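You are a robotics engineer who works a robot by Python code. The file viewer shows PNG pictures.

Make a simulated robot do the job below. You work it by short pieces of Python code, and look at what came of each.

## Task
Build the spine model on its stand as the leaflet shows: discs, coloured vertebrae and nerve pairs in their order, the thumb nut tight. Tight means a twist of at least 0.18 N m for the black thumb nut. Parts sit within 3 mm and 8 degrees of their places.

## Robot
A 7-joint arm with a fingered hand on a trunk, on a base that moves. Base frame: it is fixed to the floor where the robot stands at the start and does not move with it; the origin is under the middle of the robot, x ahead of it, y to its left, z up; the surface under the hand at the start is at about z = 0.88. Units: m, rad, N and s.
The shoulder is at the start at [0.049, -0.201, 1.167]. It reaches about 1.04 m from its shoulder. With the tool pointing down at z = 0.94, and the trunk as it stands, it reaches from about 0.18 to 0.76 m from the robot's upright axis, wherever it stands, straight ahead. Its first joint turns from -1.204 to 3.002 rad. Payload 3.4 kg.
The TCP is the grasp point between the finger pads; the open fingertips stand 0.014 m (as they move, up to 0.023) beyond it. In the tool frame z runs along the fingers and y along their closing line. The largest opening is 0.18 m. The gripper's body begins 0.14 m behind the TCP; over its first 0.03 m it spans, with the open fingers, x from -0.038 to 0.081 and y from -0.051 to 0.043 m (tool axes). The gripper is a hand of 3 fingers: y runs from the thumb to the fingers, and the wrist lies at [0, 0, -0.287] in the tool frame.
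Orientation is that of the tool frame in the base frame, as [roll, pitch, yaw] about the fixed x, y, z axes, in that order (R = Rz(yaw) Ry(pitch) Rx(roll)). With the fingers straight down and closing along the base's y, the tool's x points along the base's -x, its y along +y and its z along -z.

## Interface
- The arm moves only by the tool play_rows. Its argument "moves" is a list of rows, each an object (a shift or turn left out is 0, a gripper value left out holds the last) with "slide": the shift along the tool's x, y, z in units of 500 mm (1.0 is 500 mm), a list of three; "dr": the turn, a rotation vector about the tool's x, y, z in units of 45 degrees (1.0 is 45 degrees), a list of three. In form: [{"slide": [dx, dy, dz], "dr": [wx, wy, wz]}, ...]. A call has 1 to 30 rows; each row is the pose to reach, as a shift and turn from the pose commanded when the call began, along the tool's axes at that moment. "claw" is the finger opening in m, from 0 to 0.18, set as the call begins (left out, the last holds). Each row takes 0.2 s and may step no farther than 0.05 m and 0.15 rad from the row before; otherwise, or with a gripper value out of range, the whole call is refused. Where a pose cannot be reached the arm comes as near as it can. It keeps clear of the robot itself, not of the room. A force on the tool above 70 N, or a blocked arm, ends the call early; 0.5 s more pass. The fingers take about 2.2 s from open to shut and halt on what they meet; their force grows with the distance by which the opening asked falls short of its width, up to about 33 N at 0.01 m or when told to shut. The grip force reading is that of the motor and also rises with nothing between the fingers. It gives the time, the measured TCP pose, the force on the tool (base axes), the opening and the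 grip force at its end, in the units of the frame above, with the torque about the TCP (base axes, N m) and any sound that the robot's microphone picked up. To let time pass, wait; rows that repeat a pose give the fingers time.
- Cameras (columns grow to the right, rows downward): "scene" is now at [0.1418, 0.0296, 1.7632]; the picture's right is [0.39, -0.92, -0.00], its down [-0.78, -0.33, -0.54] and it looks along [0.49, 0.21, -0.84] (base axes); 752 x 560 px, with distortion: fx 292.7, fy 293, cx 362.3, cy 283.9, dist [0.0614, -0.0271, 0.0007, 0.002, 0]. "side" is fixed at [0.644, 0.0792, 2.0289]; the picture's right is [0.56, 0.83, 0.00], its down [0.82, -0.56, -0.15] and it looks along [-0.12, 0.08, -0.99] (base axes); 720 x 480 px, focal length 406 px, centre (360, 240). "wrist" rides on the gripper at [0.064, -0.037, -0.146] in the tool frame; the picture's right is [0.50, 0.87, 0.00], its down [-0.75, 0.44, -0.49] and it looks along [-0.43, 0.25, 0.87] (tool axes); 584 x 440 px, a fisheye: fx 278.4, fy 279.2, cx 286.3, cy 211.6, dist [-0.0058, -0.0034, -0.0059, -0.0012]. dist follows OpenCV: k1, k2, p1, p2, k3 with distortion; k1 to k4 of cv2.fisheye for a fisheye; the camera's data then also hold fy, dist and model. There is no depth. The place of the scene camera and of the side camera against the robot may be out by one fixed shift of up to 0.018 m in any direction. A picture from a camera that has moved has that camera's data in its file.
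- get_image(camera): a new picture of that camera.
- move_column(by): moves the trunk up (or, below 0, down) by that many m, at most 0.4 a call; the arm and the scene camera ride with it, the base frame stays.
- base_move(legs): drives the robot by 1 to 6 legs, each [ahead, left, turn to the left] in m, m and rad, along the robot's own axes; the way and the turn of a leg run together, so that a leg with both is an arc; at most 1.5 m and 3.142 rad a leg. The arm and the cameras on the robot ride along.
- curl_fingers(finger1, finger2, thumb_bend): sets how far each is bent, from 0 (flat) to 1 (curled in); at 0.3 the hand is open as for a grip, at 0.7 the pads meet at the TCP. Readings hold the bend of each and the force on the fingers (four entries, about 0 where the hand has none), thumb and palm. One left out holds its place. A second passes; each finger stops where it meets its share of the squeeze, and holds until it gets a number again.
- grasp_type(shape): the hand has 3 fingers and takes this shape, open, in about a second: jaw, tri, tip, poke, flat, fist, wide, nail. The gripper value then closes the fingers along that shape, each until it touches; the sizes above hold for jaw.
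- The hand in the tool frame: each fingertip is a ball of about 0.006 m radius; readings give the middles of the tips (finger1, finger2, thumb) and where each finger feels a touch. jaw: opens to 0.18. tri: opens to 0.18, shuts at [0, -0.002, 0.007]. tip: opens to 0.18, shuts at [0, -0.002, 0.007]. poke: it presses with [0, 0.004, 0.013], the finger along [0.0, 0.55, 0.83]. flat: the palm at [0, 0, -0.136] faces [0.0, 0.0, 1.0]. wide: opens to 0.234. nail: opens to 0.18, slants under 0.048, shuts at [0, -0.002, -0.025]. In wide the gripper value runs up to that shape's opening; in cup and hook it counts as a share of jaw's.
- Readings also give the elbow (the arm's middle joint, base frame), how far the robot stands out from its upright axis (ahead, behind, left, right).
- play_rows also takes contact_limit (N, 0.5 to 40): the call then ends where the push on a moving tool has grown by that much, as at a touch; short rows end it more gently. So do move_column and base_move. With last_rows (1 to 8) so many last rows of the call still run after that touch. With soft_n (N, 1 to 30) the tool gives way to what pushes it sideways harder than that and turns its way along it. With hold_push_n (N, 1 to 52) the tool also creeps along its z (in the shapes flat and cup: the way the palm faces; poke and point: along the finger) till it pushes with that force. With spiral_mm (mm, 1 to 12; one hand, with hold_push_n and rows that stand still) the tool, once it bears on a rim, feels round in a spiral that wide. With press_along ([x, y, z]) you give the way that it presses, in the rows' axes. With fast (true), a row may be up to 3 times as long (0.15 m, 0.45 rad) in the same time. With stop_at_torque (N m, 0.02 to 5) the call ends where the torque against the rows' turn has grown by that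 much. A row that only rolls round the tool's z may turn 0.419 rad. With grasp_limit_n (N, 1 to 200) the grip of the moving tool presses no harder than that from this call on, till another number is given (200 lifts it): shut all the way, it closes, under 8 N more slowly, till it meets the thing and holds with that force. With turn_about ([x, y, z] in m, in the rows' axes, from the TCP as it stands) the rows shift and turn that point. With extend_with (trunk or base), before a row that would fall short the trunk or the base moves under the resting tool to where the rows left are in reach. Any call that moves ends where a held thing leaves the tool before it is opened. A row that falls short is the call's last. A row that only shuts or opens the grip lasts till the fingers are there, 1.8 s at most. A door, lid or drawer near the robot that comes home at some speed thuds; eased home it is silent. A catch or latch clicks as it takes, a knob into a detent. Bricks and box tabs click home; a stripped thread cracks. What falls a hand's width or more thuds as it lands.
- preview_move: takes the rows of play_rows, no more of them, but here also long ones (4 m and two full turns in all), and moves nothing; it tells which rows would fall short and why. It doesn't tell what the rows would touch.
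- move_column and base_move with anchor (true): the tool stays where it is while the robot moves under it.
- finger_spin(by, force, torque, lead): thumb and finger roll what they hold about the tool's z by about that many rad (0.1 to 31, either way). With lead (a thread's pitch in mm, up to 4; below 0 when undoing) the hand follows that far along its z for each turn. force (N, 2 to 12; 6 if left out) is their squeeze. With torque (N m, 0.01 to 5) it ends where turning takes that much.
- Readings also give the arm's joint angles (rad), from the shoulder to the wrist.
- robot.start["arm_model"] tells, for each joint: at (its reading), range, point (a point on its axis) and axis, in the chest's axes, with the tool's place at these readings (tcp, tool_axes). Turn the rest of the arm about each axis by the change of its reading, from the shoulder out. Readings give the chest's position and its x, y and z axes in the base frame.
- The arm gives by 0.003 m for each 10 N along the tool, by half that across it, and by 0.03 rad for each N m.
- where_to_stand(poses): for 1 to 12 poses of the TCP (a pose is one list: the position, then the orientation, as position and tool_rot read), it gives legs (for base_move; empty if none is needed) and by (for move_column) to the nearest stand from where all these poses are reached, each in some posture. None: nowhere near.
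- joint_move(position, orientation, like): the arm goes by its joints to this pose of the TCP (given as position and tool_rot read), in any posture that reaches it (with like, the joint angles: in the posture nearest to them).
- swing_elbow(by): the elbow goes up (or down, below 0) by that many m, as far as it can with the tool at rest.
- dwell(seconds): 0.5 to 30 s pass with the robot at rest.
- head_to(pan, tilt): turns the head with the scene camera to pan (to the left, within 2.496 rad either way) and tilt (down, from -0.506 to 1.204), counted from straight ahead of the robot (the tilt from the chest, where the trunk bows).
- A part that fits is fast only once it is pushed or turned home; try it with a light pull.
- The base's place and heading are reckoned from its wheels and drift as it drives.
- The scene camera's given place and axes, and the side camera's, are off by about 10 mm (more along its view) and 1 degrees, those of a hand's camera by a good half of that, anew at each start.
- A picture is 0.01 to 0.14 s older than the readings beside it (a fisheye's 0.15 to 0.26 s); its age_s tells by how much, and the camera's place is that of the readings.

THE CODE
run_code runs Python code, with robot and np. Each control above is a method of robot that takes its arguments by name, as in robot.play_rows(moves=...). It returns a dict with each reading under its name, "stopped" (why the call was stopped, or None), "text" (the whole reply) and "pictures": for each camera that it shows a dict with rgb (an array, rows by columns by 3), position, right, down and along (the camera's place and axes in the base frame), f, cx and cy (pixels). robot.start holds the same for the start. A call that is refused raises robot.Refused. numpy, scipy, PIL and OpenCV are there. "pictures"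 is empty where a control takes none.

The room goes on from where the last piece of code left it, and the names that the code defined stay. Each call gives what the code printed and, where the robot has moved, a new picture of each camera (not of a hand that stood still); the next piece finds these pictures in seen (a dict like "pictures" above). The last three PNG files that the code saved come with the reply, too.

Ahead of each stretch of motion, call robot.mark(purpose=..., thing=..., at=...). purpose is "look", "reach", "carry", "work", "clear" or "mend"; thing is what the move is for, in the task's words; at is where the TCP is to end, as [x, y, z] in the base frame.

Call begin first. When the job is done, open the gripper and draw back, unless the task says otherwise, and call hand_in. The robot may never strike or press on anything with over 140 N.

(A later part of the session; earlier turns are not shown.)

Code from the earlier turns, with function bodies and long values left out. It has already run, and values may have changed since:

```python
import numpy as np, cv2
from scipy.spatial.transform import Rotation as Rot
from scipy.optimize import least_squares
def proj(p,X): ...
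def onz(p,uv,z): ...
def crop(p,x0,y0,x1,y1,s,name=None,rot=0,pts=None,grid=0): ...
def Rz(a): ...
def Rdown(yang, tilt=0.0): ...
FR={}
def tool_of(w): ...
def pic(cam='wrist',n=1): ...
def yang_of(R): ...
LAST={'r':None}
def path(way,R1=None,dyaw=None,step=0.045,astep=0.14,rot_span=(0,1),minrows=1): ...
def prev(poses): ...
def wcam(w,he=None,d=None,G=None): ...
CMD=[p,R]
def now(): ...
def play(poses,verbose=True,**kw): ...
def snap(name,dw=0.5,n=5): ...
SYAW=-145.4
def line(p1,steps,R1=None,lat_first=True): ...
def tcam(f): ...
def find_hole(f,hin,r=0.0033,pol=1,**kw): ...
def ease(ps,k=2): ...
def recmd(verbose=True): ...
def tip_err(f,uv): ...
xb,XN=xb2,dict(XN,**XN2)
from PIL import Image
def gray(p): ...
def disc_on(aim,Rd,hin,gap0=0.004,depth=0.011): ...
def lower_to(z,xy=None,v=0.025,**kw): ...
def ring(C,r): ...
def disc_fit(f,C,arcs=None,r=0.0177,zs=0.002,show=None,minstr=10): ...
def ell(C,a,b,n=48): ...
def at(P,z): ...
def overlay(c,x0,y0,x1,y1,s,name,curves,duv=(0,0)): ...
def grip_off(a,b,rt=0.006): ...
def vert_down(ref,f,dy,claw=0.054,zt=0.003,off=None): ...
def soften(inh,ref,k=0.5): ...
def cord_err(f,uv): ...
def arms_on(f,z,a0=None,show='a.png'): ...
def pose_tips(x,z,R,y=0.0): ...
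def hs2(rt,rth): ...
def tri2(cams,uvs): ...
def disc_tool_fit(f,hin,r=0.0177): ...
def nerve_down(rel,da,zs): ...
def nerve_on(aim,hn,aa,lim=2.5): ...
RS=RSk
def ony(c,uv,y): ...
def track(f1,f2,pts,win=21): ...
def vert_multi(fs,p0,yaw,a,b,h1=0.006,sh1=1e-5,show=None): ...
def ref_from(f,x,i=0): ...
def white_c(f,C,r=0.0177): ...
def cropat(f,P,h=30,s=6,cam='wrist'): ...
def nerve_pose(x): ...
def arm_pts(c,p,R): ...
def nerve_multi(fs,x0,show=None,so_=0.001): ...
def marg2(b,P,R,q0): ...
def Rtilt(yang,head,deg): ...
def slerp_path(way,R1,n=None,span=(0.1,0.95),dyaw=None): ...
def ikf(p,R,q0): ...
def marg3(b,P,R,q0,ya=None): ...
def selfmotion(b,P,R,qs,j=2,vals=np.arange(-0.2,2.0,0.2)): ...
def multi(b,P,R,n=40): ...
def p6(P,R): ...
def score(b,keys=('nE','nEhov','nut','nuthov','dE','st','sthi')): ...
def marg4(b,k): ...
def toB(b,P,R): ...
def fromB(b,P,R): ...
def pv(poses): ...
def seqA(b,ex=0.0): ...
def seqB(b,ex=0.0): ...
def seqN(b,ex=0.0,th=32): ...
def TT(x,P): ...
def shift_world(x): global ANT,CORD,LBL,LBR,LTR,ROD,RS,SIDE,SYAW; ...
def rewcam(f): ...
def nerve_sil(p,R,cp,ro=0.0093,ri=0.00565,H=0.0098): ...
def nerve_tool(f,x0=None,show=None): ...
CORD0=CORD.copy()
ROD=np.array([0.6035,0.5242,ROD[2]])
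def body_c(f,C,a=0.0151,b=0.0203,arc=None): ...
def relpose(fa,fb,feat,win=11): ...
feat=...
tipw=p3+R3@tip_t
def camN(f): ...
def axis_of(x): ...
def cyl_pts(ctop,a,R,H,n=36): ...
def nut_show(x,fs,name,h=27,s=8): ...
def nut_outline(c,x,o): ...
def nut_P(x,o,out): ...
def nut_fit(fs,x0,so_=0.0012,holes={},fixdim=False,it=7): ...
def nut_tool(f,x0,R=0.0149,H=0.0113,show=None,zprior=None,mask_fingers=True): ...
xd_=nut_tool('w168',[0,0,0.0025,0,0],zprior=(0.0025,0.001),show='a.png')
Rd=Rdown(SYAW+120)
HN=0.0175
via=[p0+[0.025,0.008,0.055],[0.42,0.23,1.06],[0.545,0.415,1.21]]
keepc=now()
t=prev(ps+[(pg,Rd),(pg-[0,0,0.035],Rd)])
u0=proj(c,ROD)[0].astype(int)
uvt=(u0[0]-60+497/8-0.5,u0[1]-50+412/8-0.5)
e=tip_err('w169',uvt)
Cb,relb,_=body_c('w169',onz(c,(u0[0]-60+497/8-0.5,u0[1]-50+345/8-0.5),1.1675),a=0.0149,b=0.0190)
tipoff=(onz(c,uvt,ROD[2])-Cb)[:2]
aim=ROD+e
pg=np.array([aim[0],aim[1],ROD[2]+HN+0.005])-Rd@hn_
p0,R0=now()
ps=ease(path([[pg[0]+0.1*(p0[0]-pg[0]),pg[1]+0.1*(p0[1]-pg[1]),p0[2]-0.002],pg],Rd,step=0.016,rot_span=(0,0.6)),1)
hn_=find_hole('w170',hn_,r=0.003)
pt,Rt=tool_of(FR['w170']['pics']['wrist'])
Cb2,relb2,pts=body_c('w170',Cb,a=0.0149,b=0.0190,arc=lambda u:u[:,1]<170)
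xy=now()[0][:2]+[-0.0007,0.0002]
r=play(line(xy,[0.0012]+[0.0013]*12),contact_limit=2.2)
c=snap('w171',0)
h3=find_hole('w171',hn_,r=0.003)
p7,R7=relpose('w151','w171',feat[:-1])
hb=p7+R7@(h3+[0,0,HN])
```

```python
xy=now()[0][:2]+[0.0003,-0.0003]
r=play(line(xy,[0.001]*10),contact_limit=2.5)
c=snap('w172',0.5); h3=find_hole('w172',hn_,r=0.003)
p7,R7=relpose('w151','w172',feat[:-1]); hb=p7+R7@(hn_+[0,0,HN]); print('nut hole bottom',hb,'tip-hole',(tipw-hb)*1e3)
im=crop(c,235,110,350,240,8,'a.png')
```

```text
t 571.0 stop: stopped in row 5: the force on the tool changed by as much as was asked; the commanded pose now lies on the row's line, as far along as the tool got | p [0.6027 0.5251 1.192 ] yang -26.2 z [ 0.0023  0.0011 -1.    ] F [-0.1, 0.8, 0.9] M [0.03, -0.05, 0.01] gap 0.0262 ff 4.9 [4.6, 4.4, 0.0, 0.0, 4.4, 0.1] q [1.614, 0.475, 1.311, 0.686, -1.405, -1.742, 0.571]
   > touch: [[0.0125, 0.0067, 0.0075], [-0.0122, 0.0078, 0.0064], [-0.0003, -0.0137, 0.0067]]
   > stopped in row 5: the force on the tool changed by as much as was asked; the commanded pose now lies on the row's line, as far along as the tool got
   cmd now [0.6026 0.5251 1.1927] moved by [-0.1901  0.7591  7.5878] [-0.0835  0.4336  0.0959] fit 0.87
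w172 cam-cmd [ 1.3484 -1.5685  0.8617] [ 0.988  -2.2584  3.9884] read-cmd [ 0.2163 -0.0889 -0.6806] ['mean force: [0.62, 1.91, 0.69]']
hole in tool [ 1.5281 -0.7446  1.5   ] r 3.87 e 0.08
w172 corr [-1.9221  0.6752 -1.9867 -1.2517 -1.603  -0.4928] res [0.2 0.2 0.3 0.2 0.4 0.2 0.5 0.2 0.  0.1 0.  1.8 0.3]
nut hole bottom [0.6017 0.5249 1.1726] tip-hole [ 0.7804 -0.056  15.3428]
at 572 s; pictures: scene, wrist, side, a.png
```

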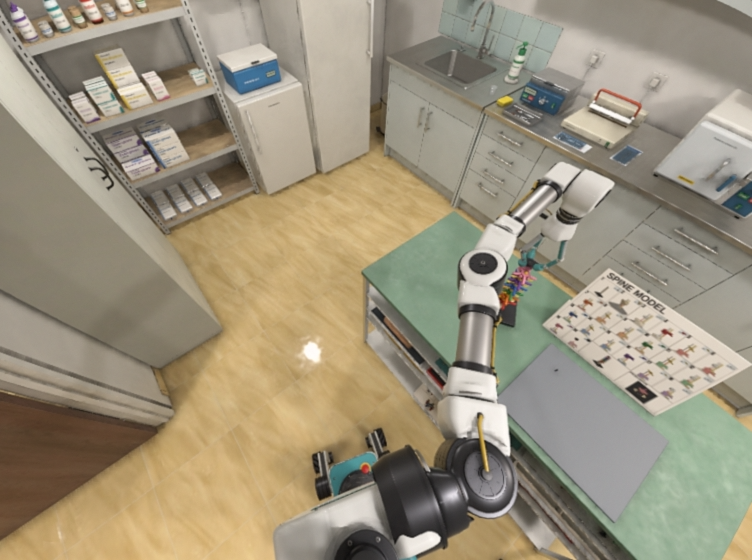

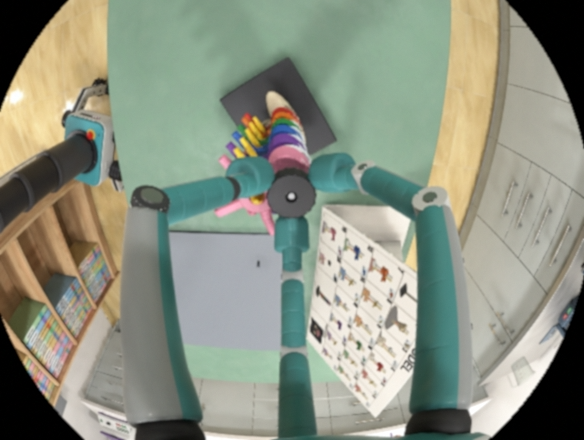

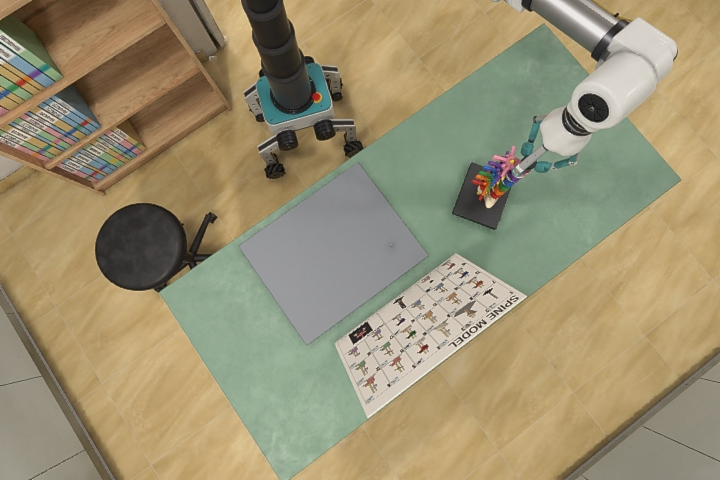

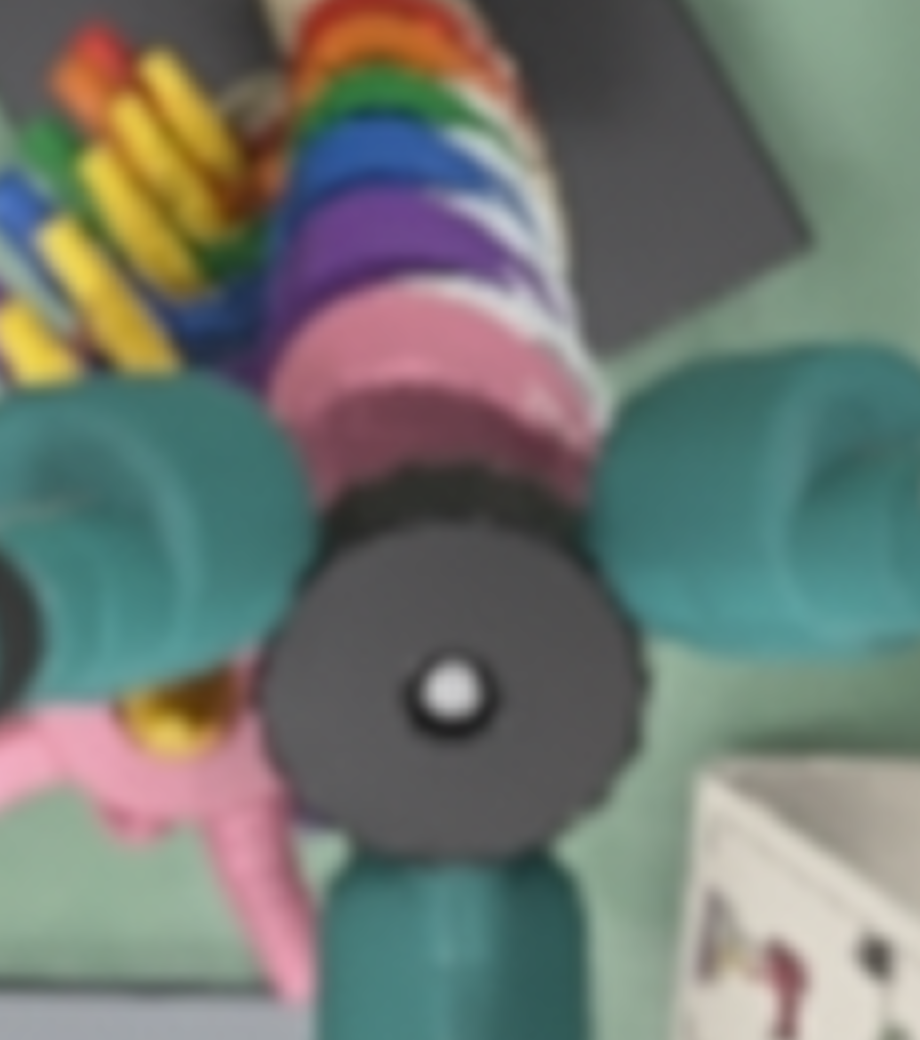

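```python
robot.mark(purpose='work',thing='thumb nut',at=[float(now()[0][0]),float(now()[0][1]),1.187])
r=play([(now()[0]+[0.0003,0.0007,-0.0004],now()[1])]*2)
r=robot.finger_spin(by=12.6,force=5,torque=0.24,lead=1.0); LAST['r']=r; print(r['text']); recmd()
c=snap('w173',0)
im=crop(c,235,110,350,240,8,'a.png')
```

```text
t 572.0 stop: None | p [0.603  0.5252 1.1919] yang -26.2 z [ 0.0023  0.0011 -1.    ] F [-0.4, 2.3, 1.2] M [0.07, -0.02, 0.01] gap 0.0262 ff 5.4 [4.4, 4.6, 0.0, 0.0, 4.8, 0.0] q [1.614, 0.478, 1.311, 0.681, -1.405, -1.742, 0.574]
   > touch: [[0.0123, 0.0074, 0.0069], [-0.0129, 0.0084, 0.0053], [0.0001, -0.0139, 0.0072]]
time_s: 620.2
position: [0.6017, 0.5237, 1.1904]
tool_rot: [-3.141, 0.006, 1.067]
ft_force: [0.3, 0.0, 0.3]
mean force: [-0.09, 0.2, -0.21]
wrist_torque: [0.01, 0.0, 0.01]
finger_gap: 0.0348
finger_force: 0.0
shape: tip
bend: [0.62, 0.62, 0.62]
finger forces: [0.1, 0.0, 0.1, 0.0, 0.0, 0.0]
fingertips: [[0.0209, 0.0119, 0.0068], [-0.0219, 0.0126, 0.0077], [-0.0001, -0.024, 0.008]]
joint angles: [1.354, 0.576, 0.745, 0.744, -0.684, -1.988, 0.731]
elbow: [0.2579, 0.4933, 1.3615]
trunk travel left (down, up): [-0.511, 0.031]
robot x, y, heading: [-0.2506, 0.309, 1.266]
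stands out: [0.576, 0.287, 0.266, 0.802]
chest position: [-0.2409, 0.3093, 1.4049]
chest axes: [[0.3016, 0.9534, -0.0037], [-0.9534, 0.3016, 0.0063], [0.0071, 0.0016, 1.0]]
head pan, tilt: [-0.3, 1.0]
fingers rolled: 12.601
strokes: 6
   cmd now [0.6027 0.525  1.1902] moved by [-0.1547 -0.7678 -2.066 ] [ -5.5532   3.2306 -38.7508] fit 1.00
w173 cam-cmd [ 1.0404 -2.2921 -0.4586] [ 0.7328 -1.6808 -2.9031] read-cmd [-1.029  -1.3211  0.1853] ['mean force: [-0.09, 0.2, -0.21]']
at 620 s; pictures: scene, wrist, side, a.png
```

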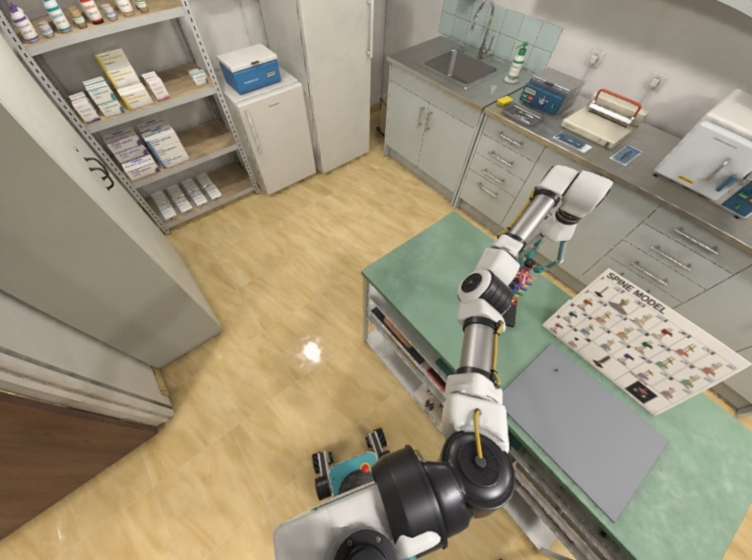

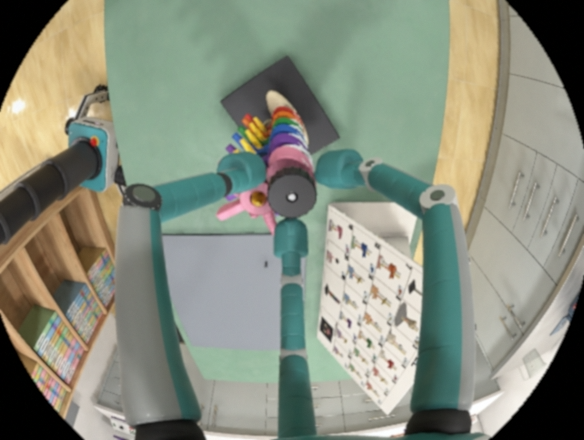

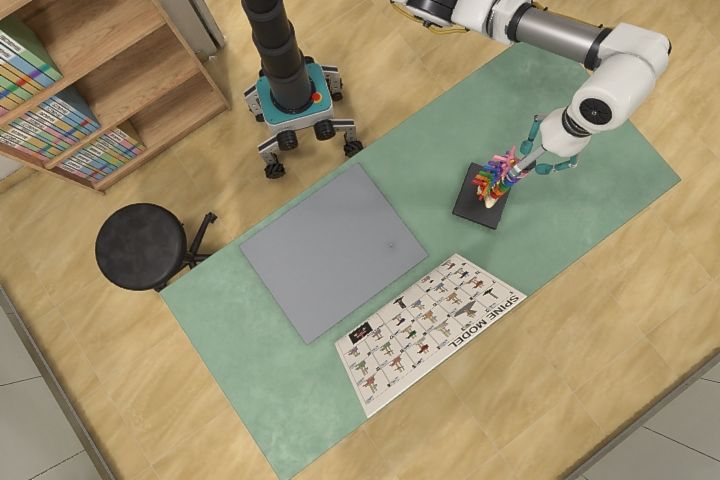

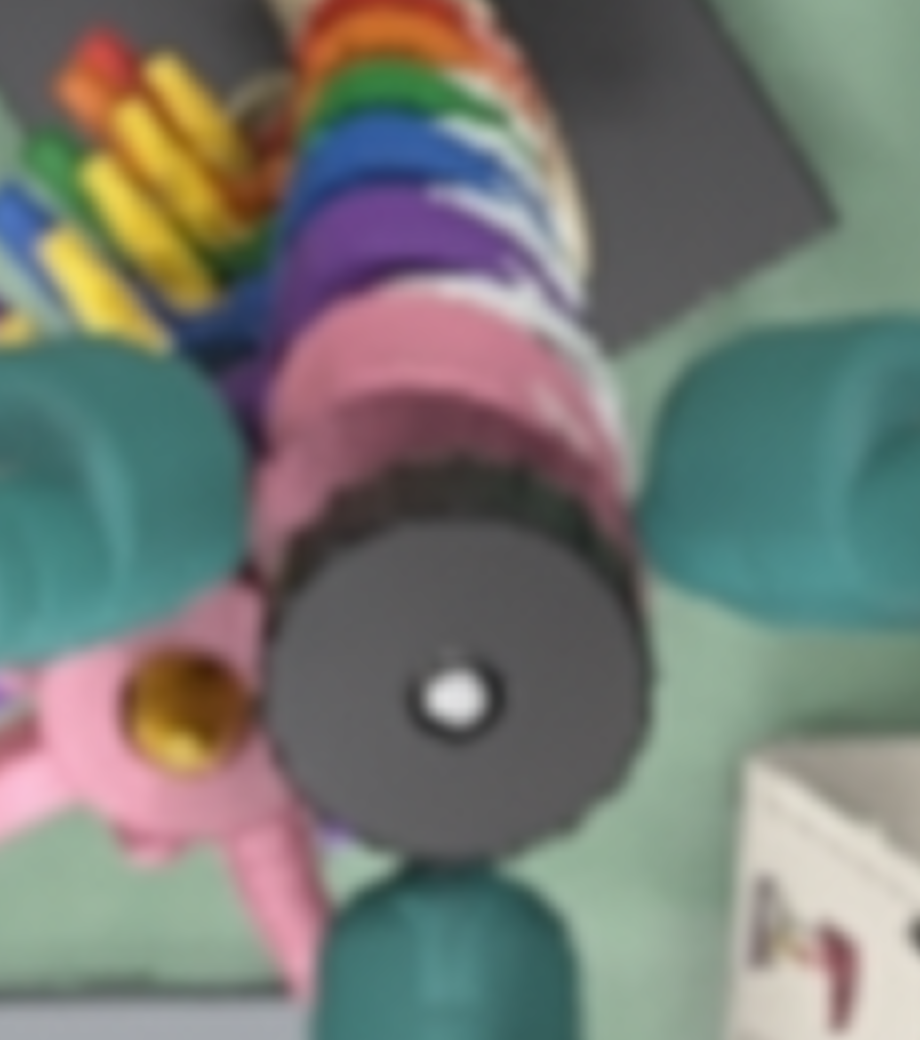

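```python
r=robot.finger_spin(by=31,force=6,torque=0.24,lead=0.8); LAST['r']=r; print(r['text']); recmd()
c=snap('w174',0)
im=crop(c,235,110,350,240,8,'a.png')
```

```text
time_s: 698.7
position: [0.6041, 0.5278, 1.1831]
tool_rot: [3.127, 0.009, -0.634]
ft_force: [1.9, -0.2, -0.9]
mean force: [6.34, -2.17, 6.92]
wrist_torque: [0.05, -0.03, 0.01]
finger_gap: 0.0377
finger_force: 0.0
shape: tip
bend: [0.62, 0.62, 0.62]
finger forces: [1.6, 0.0, 0.1, 0.0, 0.1, 0.0]
fingertips: [[0.0229, 0.0115, 0.0075], [-0.0212, 0.0124, 0.0073], [0.0001, -0.0247, 0.0069]]
touch: [[0.0195, 0.0136, 0.0092], -, -]
joint angles: [1.381, 0.572, 0.791, 0.696, -0.742, -1.957, 2.433]
elbow: [0.2569, 0.493, 1.3697]
trunk travel left (down, up): [-0.511, 0.031]
robot x, y, heading: [-0.2505, 0.3091, 1.266]
stands out: [0.58, 0.287, 0.266, 0.848]
chest position: [-0.2409, 0.3091, 1.4057]
chest axes: [[0.3016, 0.9534, -0.0039], [-0.9534, 0.3016, 0.0067], [0.0075, 0.0017, 1.0]]
head pan, tilt: [-0.3, 1.0]
fingers rolled: 14.12
strokes: 9
stopped: the twist at the wrist rose to the torque asked for
   cmd now [0.6034 0.5268 1.1839] moved by [ 0.6916  1.7866 -6.3627] [  -13.6031    -1.8121 -1706.432 ] fit 0.92
w174 cam-cmd [-0.3341 -0.4094 -0.6848] [-1.981   4.5489  2.7605] read-cmd [ 0.6794  0.9924 -0.752 ] ['mean force: [6.34, -2.17, 6.92]']
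at 699 s; pictures: scene, wrist, side, a.png
```

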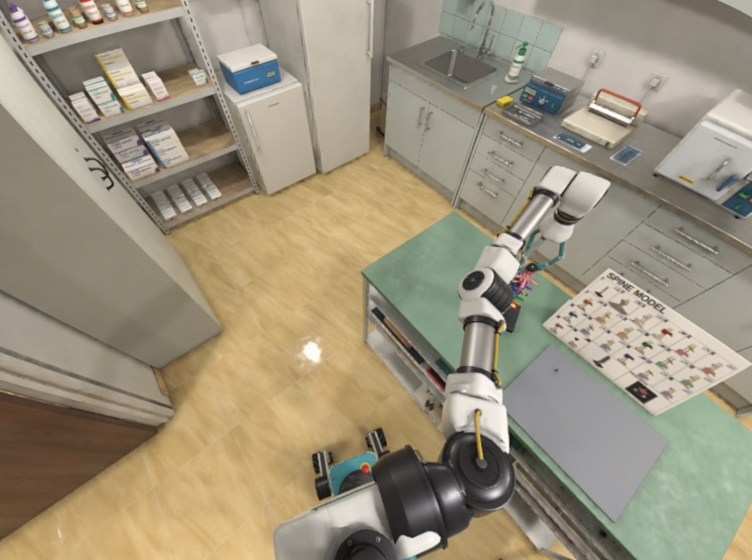

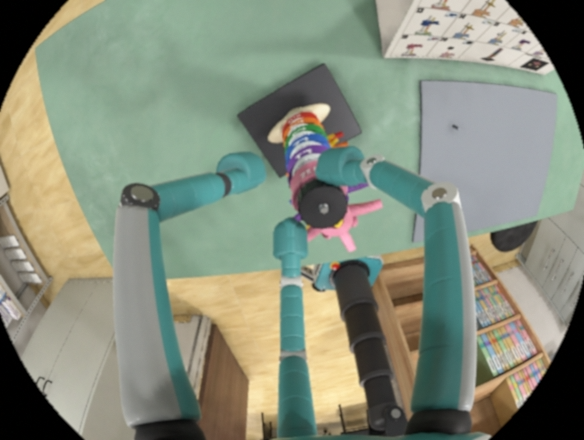

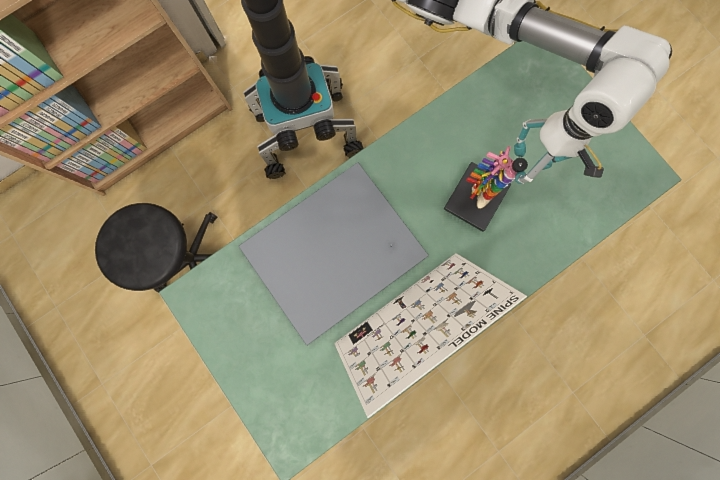

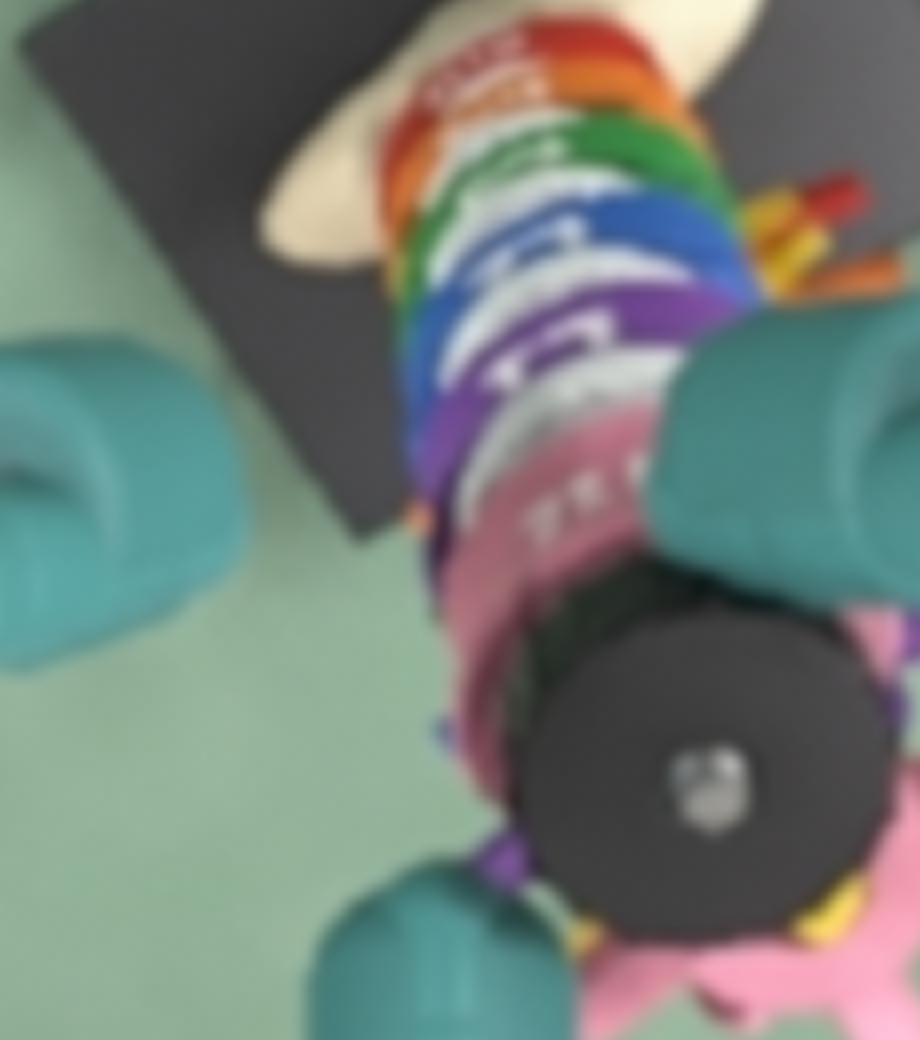

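```python
FR['w174']['pics']['side']=pic('side',5); FR['w174']['pics']['scene']=pic('scene',3)
c=wcam(FR['w174']['pics']['wrist'])
im=crop(c,225,50,395,260,5,'a.png',grid=10)
sd=FR['w174']['pics']['side']; im=crop(sd,435,140,545,240,9,'b.png',grid=10)
print({k:XN[k] for k in ('c1','c2','c3','c4','rodbase')})
cw=wcam(FR['w173']['pics']['wrist']); im=crop(cw,210,45,380,255,5,'c.png',grid=10)
```

```text
{'c1': array([0.6936, 0.4865, 0.8963]), 'c2': array([0.5868, 0.4157, 0.895 ]), 'c3': array([0.5003, 0.5468, 0.8962]), 'c4': array([0.6082, 0.6195, 0.8926]), 'rodbase': array([0.6073, 0.5236, 0.8988])}
at 699 s; pictures: a.png, b.png, c.png
```

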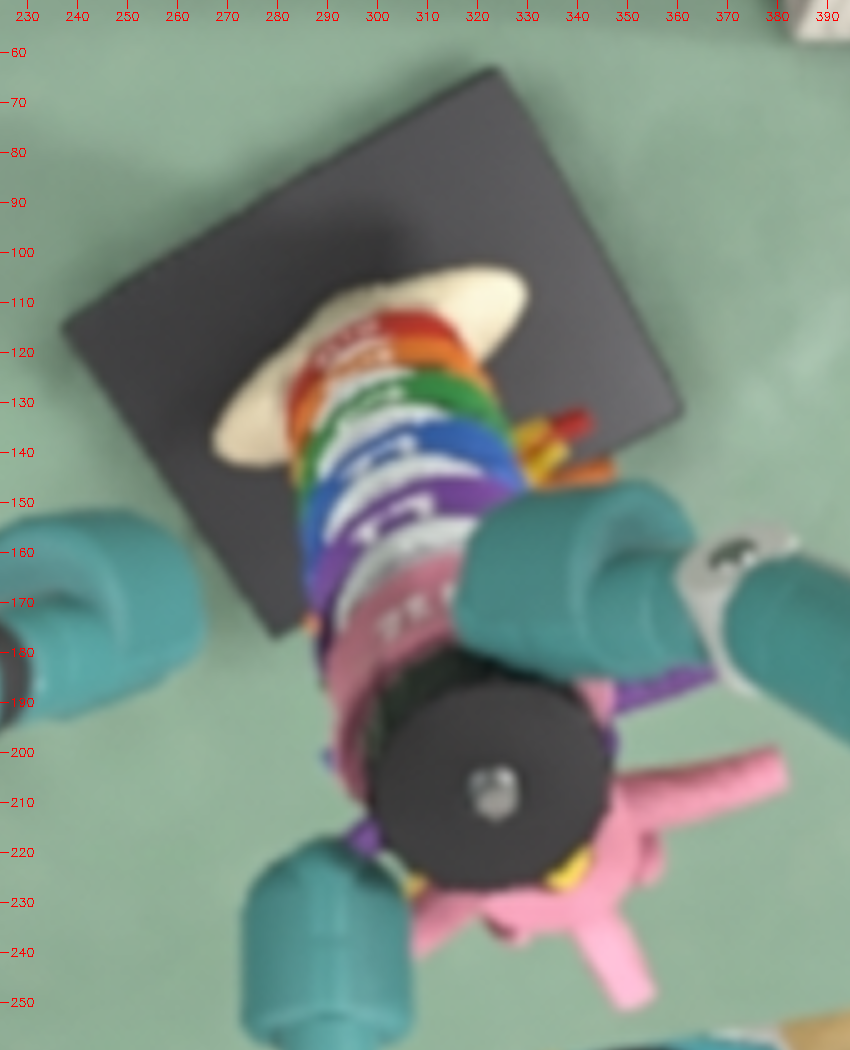

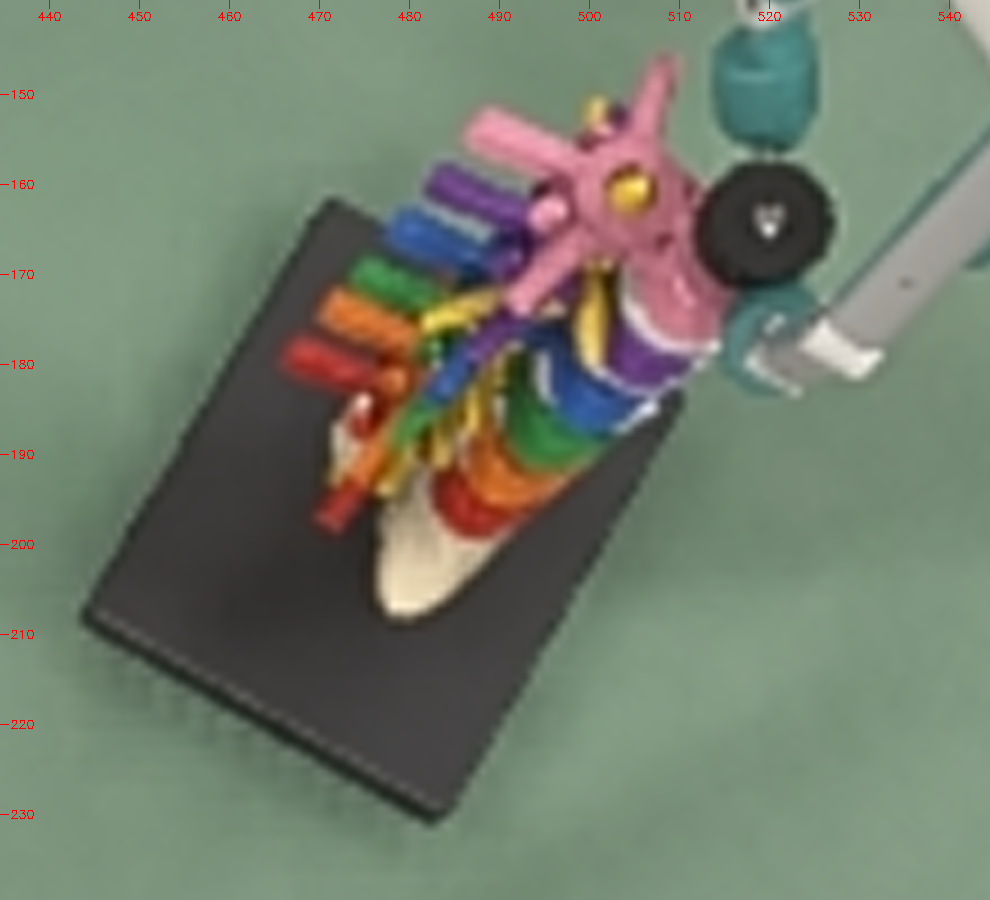

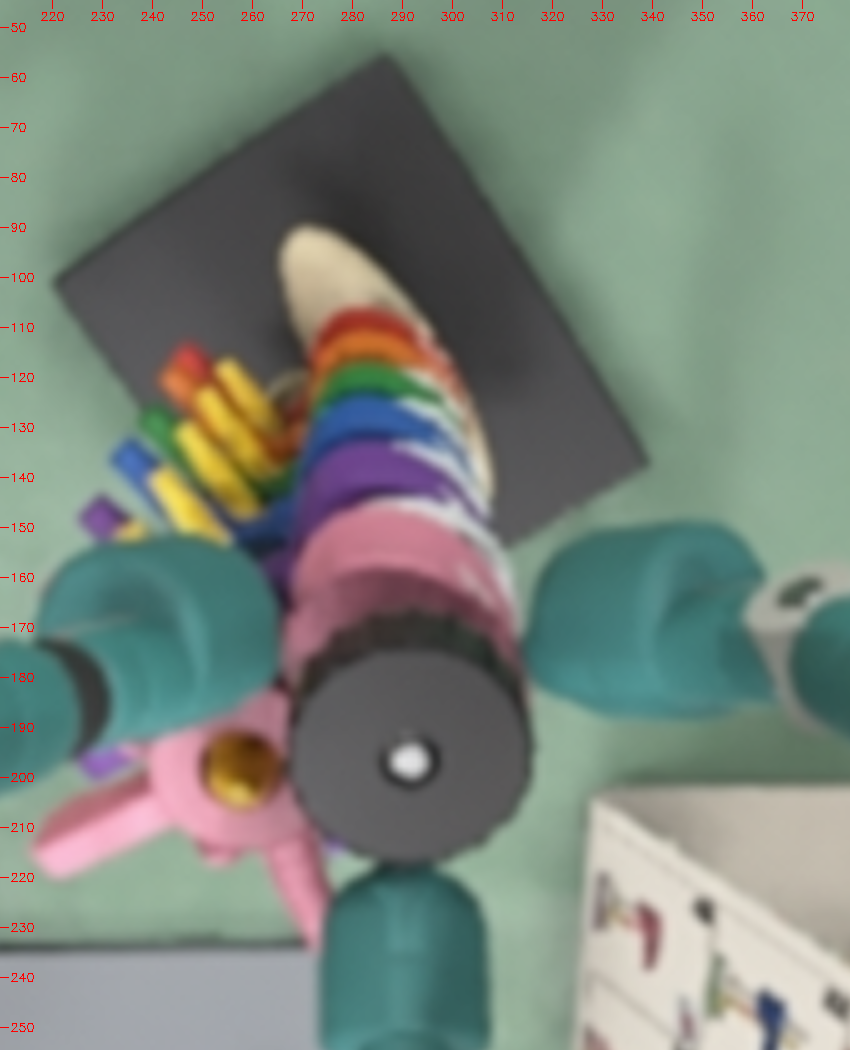

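```python
cs_=np.array([XN[k] for k in ('c1','c2','c3','c4')]); ctr=cs_.mean(0); loc=(cs_-[XN['rodbase'][0],XN['rodbase'][1],0])@RS; print(loc*1e3)
ax_a=-0.5*(loc[0,0]+loc[3,0]); ax_p=0.5*(loc[1,0]+loc[2,0]); hw=np.abs(loc[:,1]).mean(); print(ax_a,ax_p,hw)
SM={'c1':[-ax_a,hw,0.015],'c2':[ax_p,hw,0.015],'c3':[ax_p,-hw,0.015],'c4':[-ax_a,-hw,0.015],'tip':[0,0,ROD[2]-0.880],'cord':[0.028,0,1.165-0.880]}
def stand_fit(obs,x0,flat=False):
    def pose(x): return np.r_[x[:2],0.880+x[2]],Rot.from_rotvec([x[4],x[5],0]).as_matrix()@Rz(x[3])
    def f(x):
        p,R=pose(x); return np.r_[np.concatenate([(proj(c_,p+R@SM[k])[0]-uv)/0.4 for c_,k,uv in obs]),x[2]/0.002,x[4:6]/(1e-5 if flat else 1)]
    so=least_squares(f,x0,x_scale=1e-3); p,R=pose(so.x); print('base',p,'yaw %.1f'%np.degrees(so.x[3]),'lean x,y (deg)',np.degrees(R[:2,2]),'tip',p+R@SM['tip'],'res',np.round(so.fun[:-3]*0.4,1)); return so.x
x0_=np.r_[ROD[:2],0,np.radians(SYAW),0,0]
xs0=stand_fit([(cw,'c4',(286.5,54.5)),(cw,'c3',(219.5,100.5)),(cw,'c1',(339.5,137)),(cw,'tip',(291.3,196.7))],x0_)
cand={k:proj(c,np.r_[0.600,0.507,0.88]+Rz(np.radians(-163))@SM[k])[0] for k in SM}; print(cand)
xs1=stand_fit([(c,'c1',(323.5,62)),(c,'c4',(236.3,114.5)),(c,'c2',(361.3,131.3)),(c,'c3',(278.8,177.3)),(c,'tip',(323.6,209))],np.r_[0.6,0.507,0,np.radians(-163),0,0])
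xs2=stand_fit([(c,'c1',(323.5,62)),(c,'c4',(236.3,114.5)),(c,'c2',(361.3,131.3)),(c,'c3',(278.8,177.3)),(c,'tip',(323.6,209))],xs1,flat=True)
pt,Rt=tool_of(FR['w174']['pics']['wrist']); print('TCP',pt,'tips',[np.round(pt+Rt@np.array(t_),4) for t_ in LAST['r']['fingertips']])
```

```text
[[-51.3378  78.6231 896.2677]
 [ 76.826   78.5071 895.0018]
 [ 76.2281 -78.6275 896.1638]
 [-53.8096 -79.3642 892.6284]]
0.05257371078748875 0.07652703536384671 0.07878049180355516
base [0.6039 0.5246 0.8801] yaw -145.7 lean x,y (deg) [ 0.021 -0.081] tip [0.604  0.5242 1.188 ] res [ 0.7  0.1 -0.4  0.3 -0.2 -0.4 -0.  -0. ]
{'c1': array([331.4032,  64.9654]), 'c2': array([358.5088, 138.8454]), 'c3': array([271.227 , 173.1858]), 'c4': array([237.175 , 104.2785]), 'tip': array([324.0245, 205.0962]), 'cord': array([332.4143, 220.8006])}
base [0.5977 0.5083 0.8803] yaw -154.9 lean x,y (deg) [-0.0246 -0.1663] tip [0.5975 0.5074 1.1882] res [-0.3  0.  -0.2 -0.4 -0.1  0.4  0.6 -0.1  0.   0. ]
base [0.5978 0.5077 0.8807] yaw -154.9 lean x,y (deg) [ 0. -0.] tip [0.5978 0.5077 1.1886] res [ 0.1 -0.1  0.  -0.5  0.3  0.5  0.9 -0.1 -0.5  0. ]
TCP [0.6031 0.5264 1.1832] tips [array([0.6146, 0.5035, 1.1756]), array([0.5785, 0.5289, 1.1763]), array([0.6176, 0.5462, 1.1759])]
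at 699 s; pictures: none, as the robot has not moved
```

```python
SYAW0=SYAW; ROD=np.array([0.5977,0.5078,ROD[2]]); SYAW=-154.9; RS=Rz(np.radians(SYAW)); ANT=-RS[:,0]; CORD=np.r_[(ROD+RS@[0.028,0,0])[:2],CORD0[2]]
p0,R0=now(); dN=np.r_[ROD[:2]-pt[:2],0]; R1=Rdown(yang_of(R0)+25); zT=1.1870
robot.mark(purpose='mend',thing='thumb nut',at=[float(ROD[0]),float(ROD[1]),zT])
def Rk(k): return Rot.from_rotvec(k*Rot.from_matrix(R1@R0.T).as_rotvec()).as_matrix()@R0
ps=[(p0+[0.002,-0.0005,0.0005],R0),(p0+[0.003,-0.004,0.002],R0),(np.r_[p0[:2]+[0.001,-0.010],zT],Rk(0.1)),(np.r_[(p0+dN)[:2]+[0.002,0.003],zT],Rk(0.35)),(np.r_[(p0+dN)[:2],zT],Rk(0.68)),(np.r_[(p0+dN)[:2],zT],R1)]
for p_,R_ in ps: print(np.round([np.linalg.norm((p_+(pt-p0)+R_@(np.array(t_)*[1.12,1.12,1]))[:2]-ROD[:2])*1e3 for t_ in LAST['r']['fingertips']],1))
assert 'every row' in prev(ps)
r=play(ps,claw=0.044,grasp_limit_n=12,contact_limit=4)
c=snap('w175',0.5)
xf=nut_tool('w175',[0,0,0.0015,0,0],zprior=(0.0015,0.001),show='a.png')
```

```text
[21.7 29.  46.8]
[24.  25.8 44.3]
[26.2 23.5 38.3]
[27.6 25.6 31.2]
[28.7 27.5 27.6]
[28.7 27.5 27.7]
t 700.6 stop: None | p [0.5981 0.5086 1.1873] yang -101.3 z [-0.0036  0.0023 -1.    ] F [0.6, 0.2, 0.1] M [-0.01, 0.02, -0.01] gap 0.0446 ff 0.2 [0.1, 0.0, 0.0, 0.1, 0.0, 0.0] q [1.367, 0.538, 0.88, 0.806, -0.838, -1.965, 1.908]
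w175 cam-cmd [-0.1441 -0.0569 -0.5205] [1.699  7.3325 1.3192] read-cmd [0.0659 0.3906 0.5   ] ['mean force: [0.0, -0.34, 0.03]']
w175 top [ 3.7097 -2.6275 -5.4911] tilt [ 1.6561 -7.9133] sd [0.3573 0.3559 0.4277] [2.692  1.9964] n 67.0
at 701 s; pictures: scene, wrist, side, a.png
```

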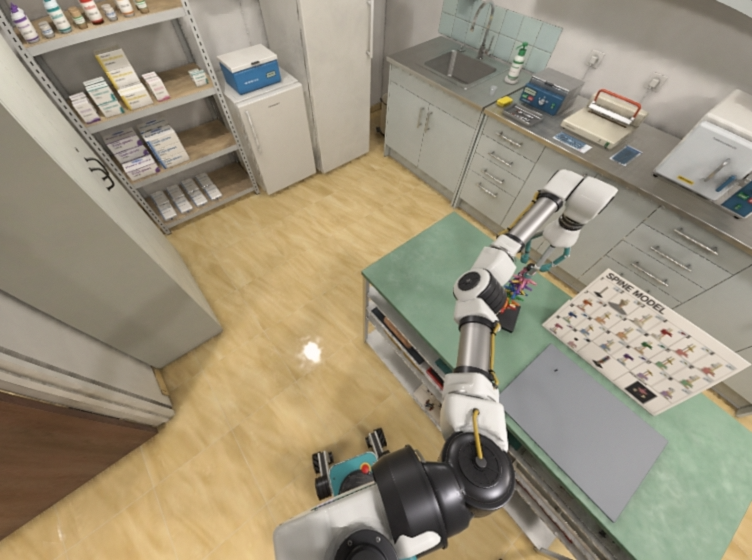

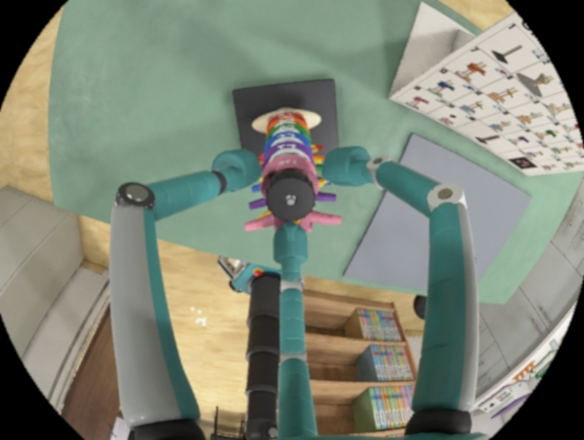

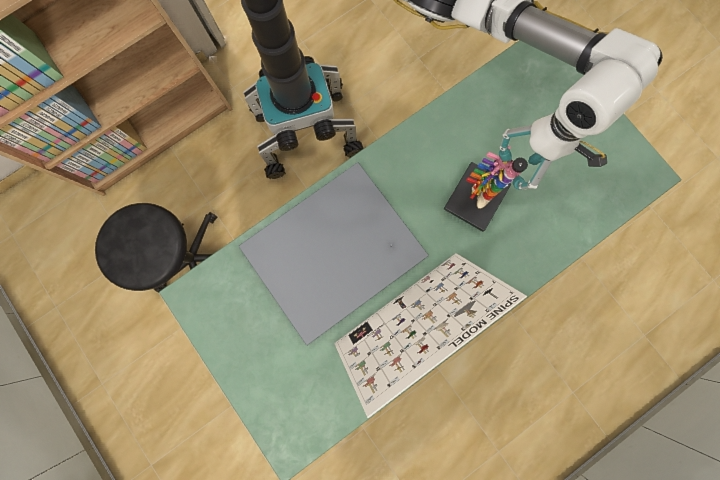

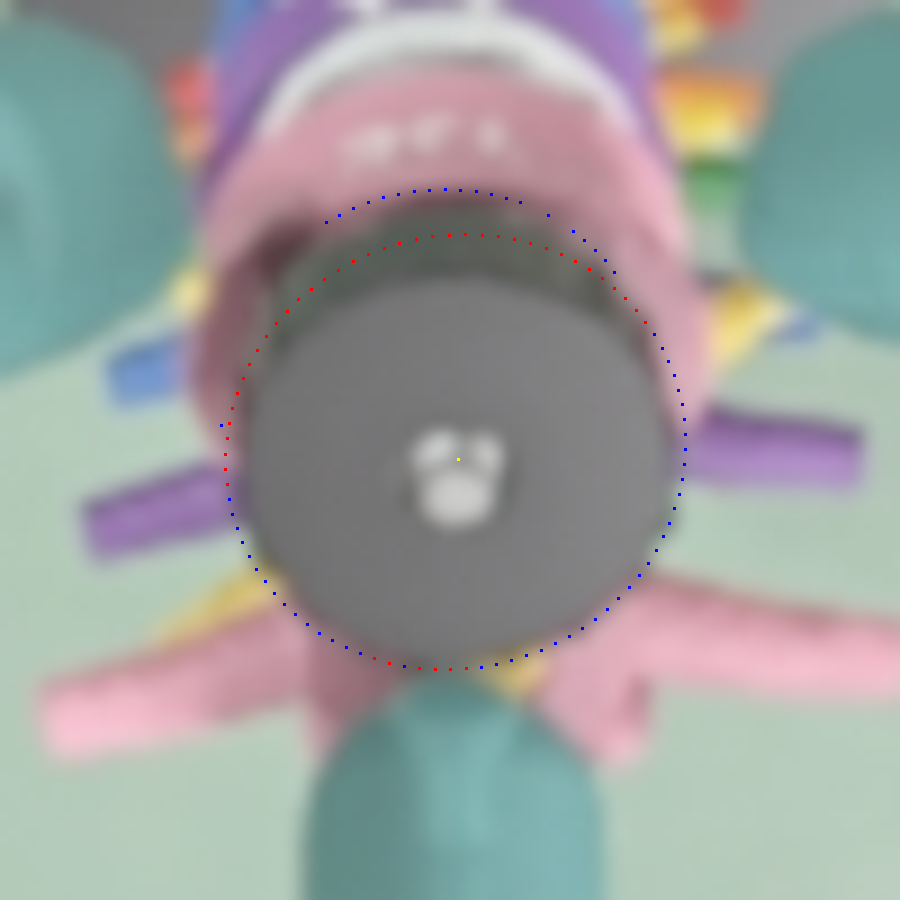

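```python
q=tcam('w175'); u0=proj(q,xf[:3])[0].astype(int); pt,Rt=tool_of(FR['w175']['pics']['wrist'])
uv_tip=(u0[0]-50+457/9-.5,u0[1]-50+497/9-.5); uv_top=(u0[0]-50+457/9-.5,u0[1]-50+468/9-.5)
print('tip in tool',onz(q,uv_tip,pt[2]-ROD[2])*1e3,'top',onz(q,uv_top,pt[2]-1.185)*1e3)
sd=pic('side',5); im=crop(sd,455,135,545,225,11,'b.png',grid=10)
```

```text
tip in tool [-0.4684 -0.1478 -1.4134] top [ 0.1631 -0.4377  1.4795]
at 701 s; pictures: b.png
```

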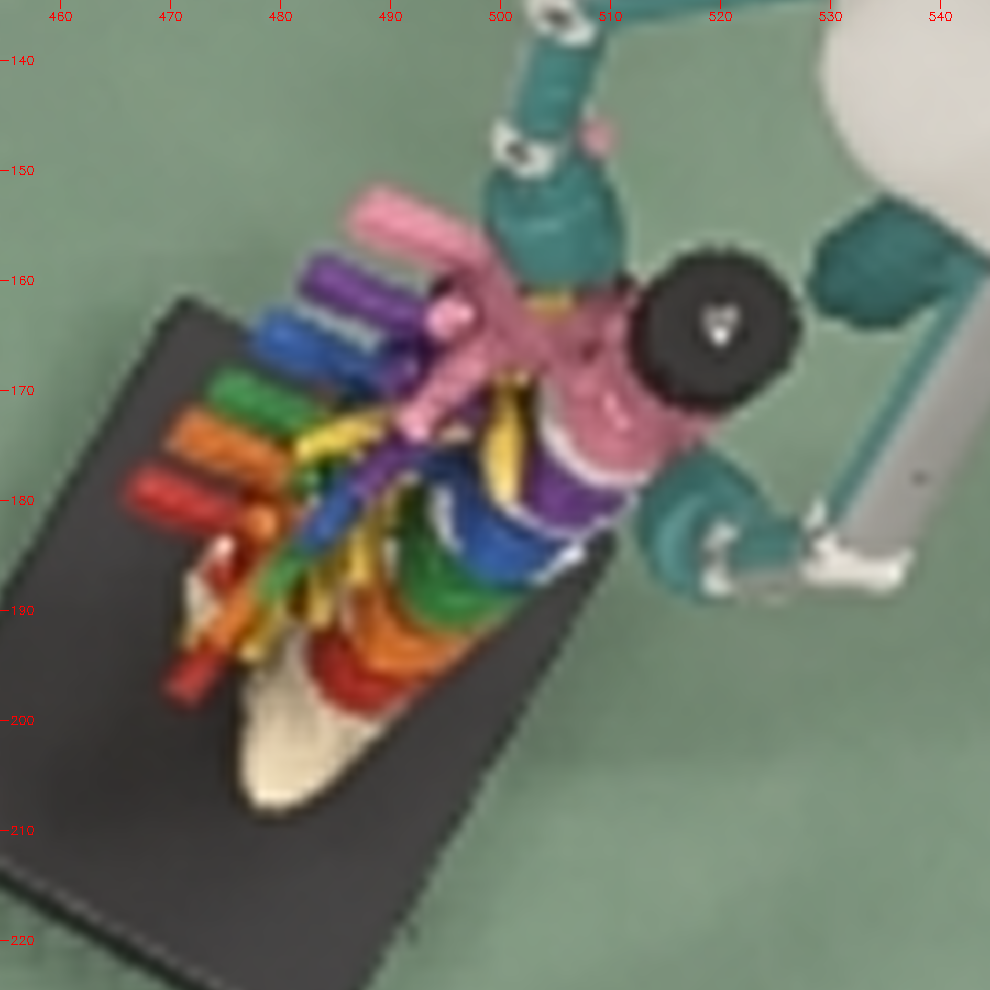

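```python
robot.mark(purpose='work',thing='thumb nut',at=[float(v) for v in now()[0]])
r=play([now()]*3,claw=0,grasp_limit_n=12)
r=play([now()]*5,hold_push_n=9)
c=snap('w176',0); M0=np.array(r['wrist_torque']); print(M0)
p0,R0=now()
ps=[(p0,R0@Rot.from_rotvec([0,0,0.012*k]).as_matrix()) for k in range(1,21)]
r=play(ps,hold_push_n=9,stop_at_torque=0.21); print(r['text'])
c=snap('w177',0)
ims=[np.array(Image.fromarray(FR[f]['pics']['wrist']['rgb'][60:250,215:365].astype('uint8')).resize((750,950),Image.BICUBIC)) for f in ('w176','w177')]
Image.fromarray(np.hstack(ims)).save('a.png')
```

```text
t 703.0 stop: None | p [0.5983 0.5087 1.1871] yang -101.4 z [-0.0056  0.0027 -1.    ] F [0.9, 0.1, -0.1] M [-0.03, 0.02, 0.01] gap 0.0274 ff 9.2 [7.1, 8.6, 0.1, 0.0, 8.2, 0.0] q [1.367, 0.538, 0.88, 0.805, -0.838, -1.965, 1.911]
   > mean force: [-0.12, 0.11, -0.06]
   > touch: [[0.0117, 0.0081, 0.0061], [-0.0136, 0.0084, 0.0066], [-0.0012, -0.0145, 0.0072]]
t 704.1 stop: None | p [0.5984 0.5081 1.1843] yang -101.4 z [-0.0026  0.0022 -1.    ] F [1.6, -0.9, 8.2] M [-0.04, 0.0, 0.02] gap 0.0282 ff 11.8 [10.7, 12.2, 0.1, 0.0, 12.3, 0.0] q [1.363, 0.539, 0.881, 0.801, -0.834, -1.958, 1.913]
   > mean force: [1.43, 0.81, 5.95]
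   > touch: [[0.0116, 0.008, 0.0067], [-0.0133, 0.0084, 0.0072], [-0.0011, -0.0146, 0.0055]]
   cmd now [0.5978 0.5088 1.18  ] moved by [-0.231   0.5987 -7.0288] [-0.2802  0.0055  0.018 ] fit 1.00
w176 cam-cmd [ 0.3223 -1.5569  4.0834] [2.0964 2.7938 0.1549] read-cmd [ 0.5969 -0.7081  4.3288] ['mean force: [1.43, 0.81, 5.95]']
[-0.04  0.    0.02]
t 710.4 stop: None | p [0.5971 0.5079 1.183 ] yang -114.7 z [ 0.0038 -0.0013 -1.    ] F [1.2, 0.9, 9.5] M [0.02, -0.01, 0.14] gap 0.0273 ff 11.9 [11.1, 11.1, 0.0, 0.0, 11.8, 0.1] q [1.367, 0.532, 0.899, 0.803, -0.86, -1.946, 2.138]
   > touch: [[0.0128, 0.0073, 0.0064], [-0.0118, 0.009, 0.0057], [-0.0002, -0.014, 0.0052]]
   cmd now [0.5977 0.5085 1.18  ] moved by [-0.1277 -0.2948  0.0496] [ 0.2365 -0.116   0.0176] fit 0.94
time_s: 710.4
position: [0.5971, 0.5079, 1.183]
tool_rot: [3.142, -0.004, -0.431]
ft_force: [1.2, 0.9, 9.5]
wrist_torque: [0.02, -0.01, 0.14]
finger_gap: 0.0273
finger_force: 11.9
shape: tip
bend: [0.65, 0.65, 0.64]
finger forces: [11.1, 11.1, 0.0, 0.0, 11.8, 0.1]
fingertips: [[0.0165, 0.0086, 0.0063], [-0.0158, 0.0107, 0.0064], [0.0008, -0.0175, 0.0059]]
touch: [[0.0128, 0.0073, 0.0064], [-0.0118, 0.009, 0.0057], [-0.0002, -0.014, 0.0052]]
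joint angles: [1.367, 0.532, 0.899, 0.803, -0.86, -1.946, 2.138]
elbow: [0.2504, 0.504, 1.3649]
joints allow a turn about the tool's z of: [0.873, -5.236]
trunk travel left (down, up): [-0.511, 0.031]
robot x, y, heading: [-0.2506, 0.309, 1.266]
stands out: [0.559, 0.287, 0.266, 0.838]
chest position: [-0.2441, 0.3091, 1.407]
chest axes: [[0.3016, 0.9534, -0.003], [-0.9534, 0.3016, 0.0044], [0.0051, 0.0015, 1.0]]
head pan, tilt: [-0.3, 1.0]
w177 cam-cmd [-0.2075 -1.8662  4.3743] [-1.9696 -1.4939  6.2515] read-cmd [-0.5754 -0.6133  2.9792] []
at 710 s; pictures: scene, wrist, side, a.png
```

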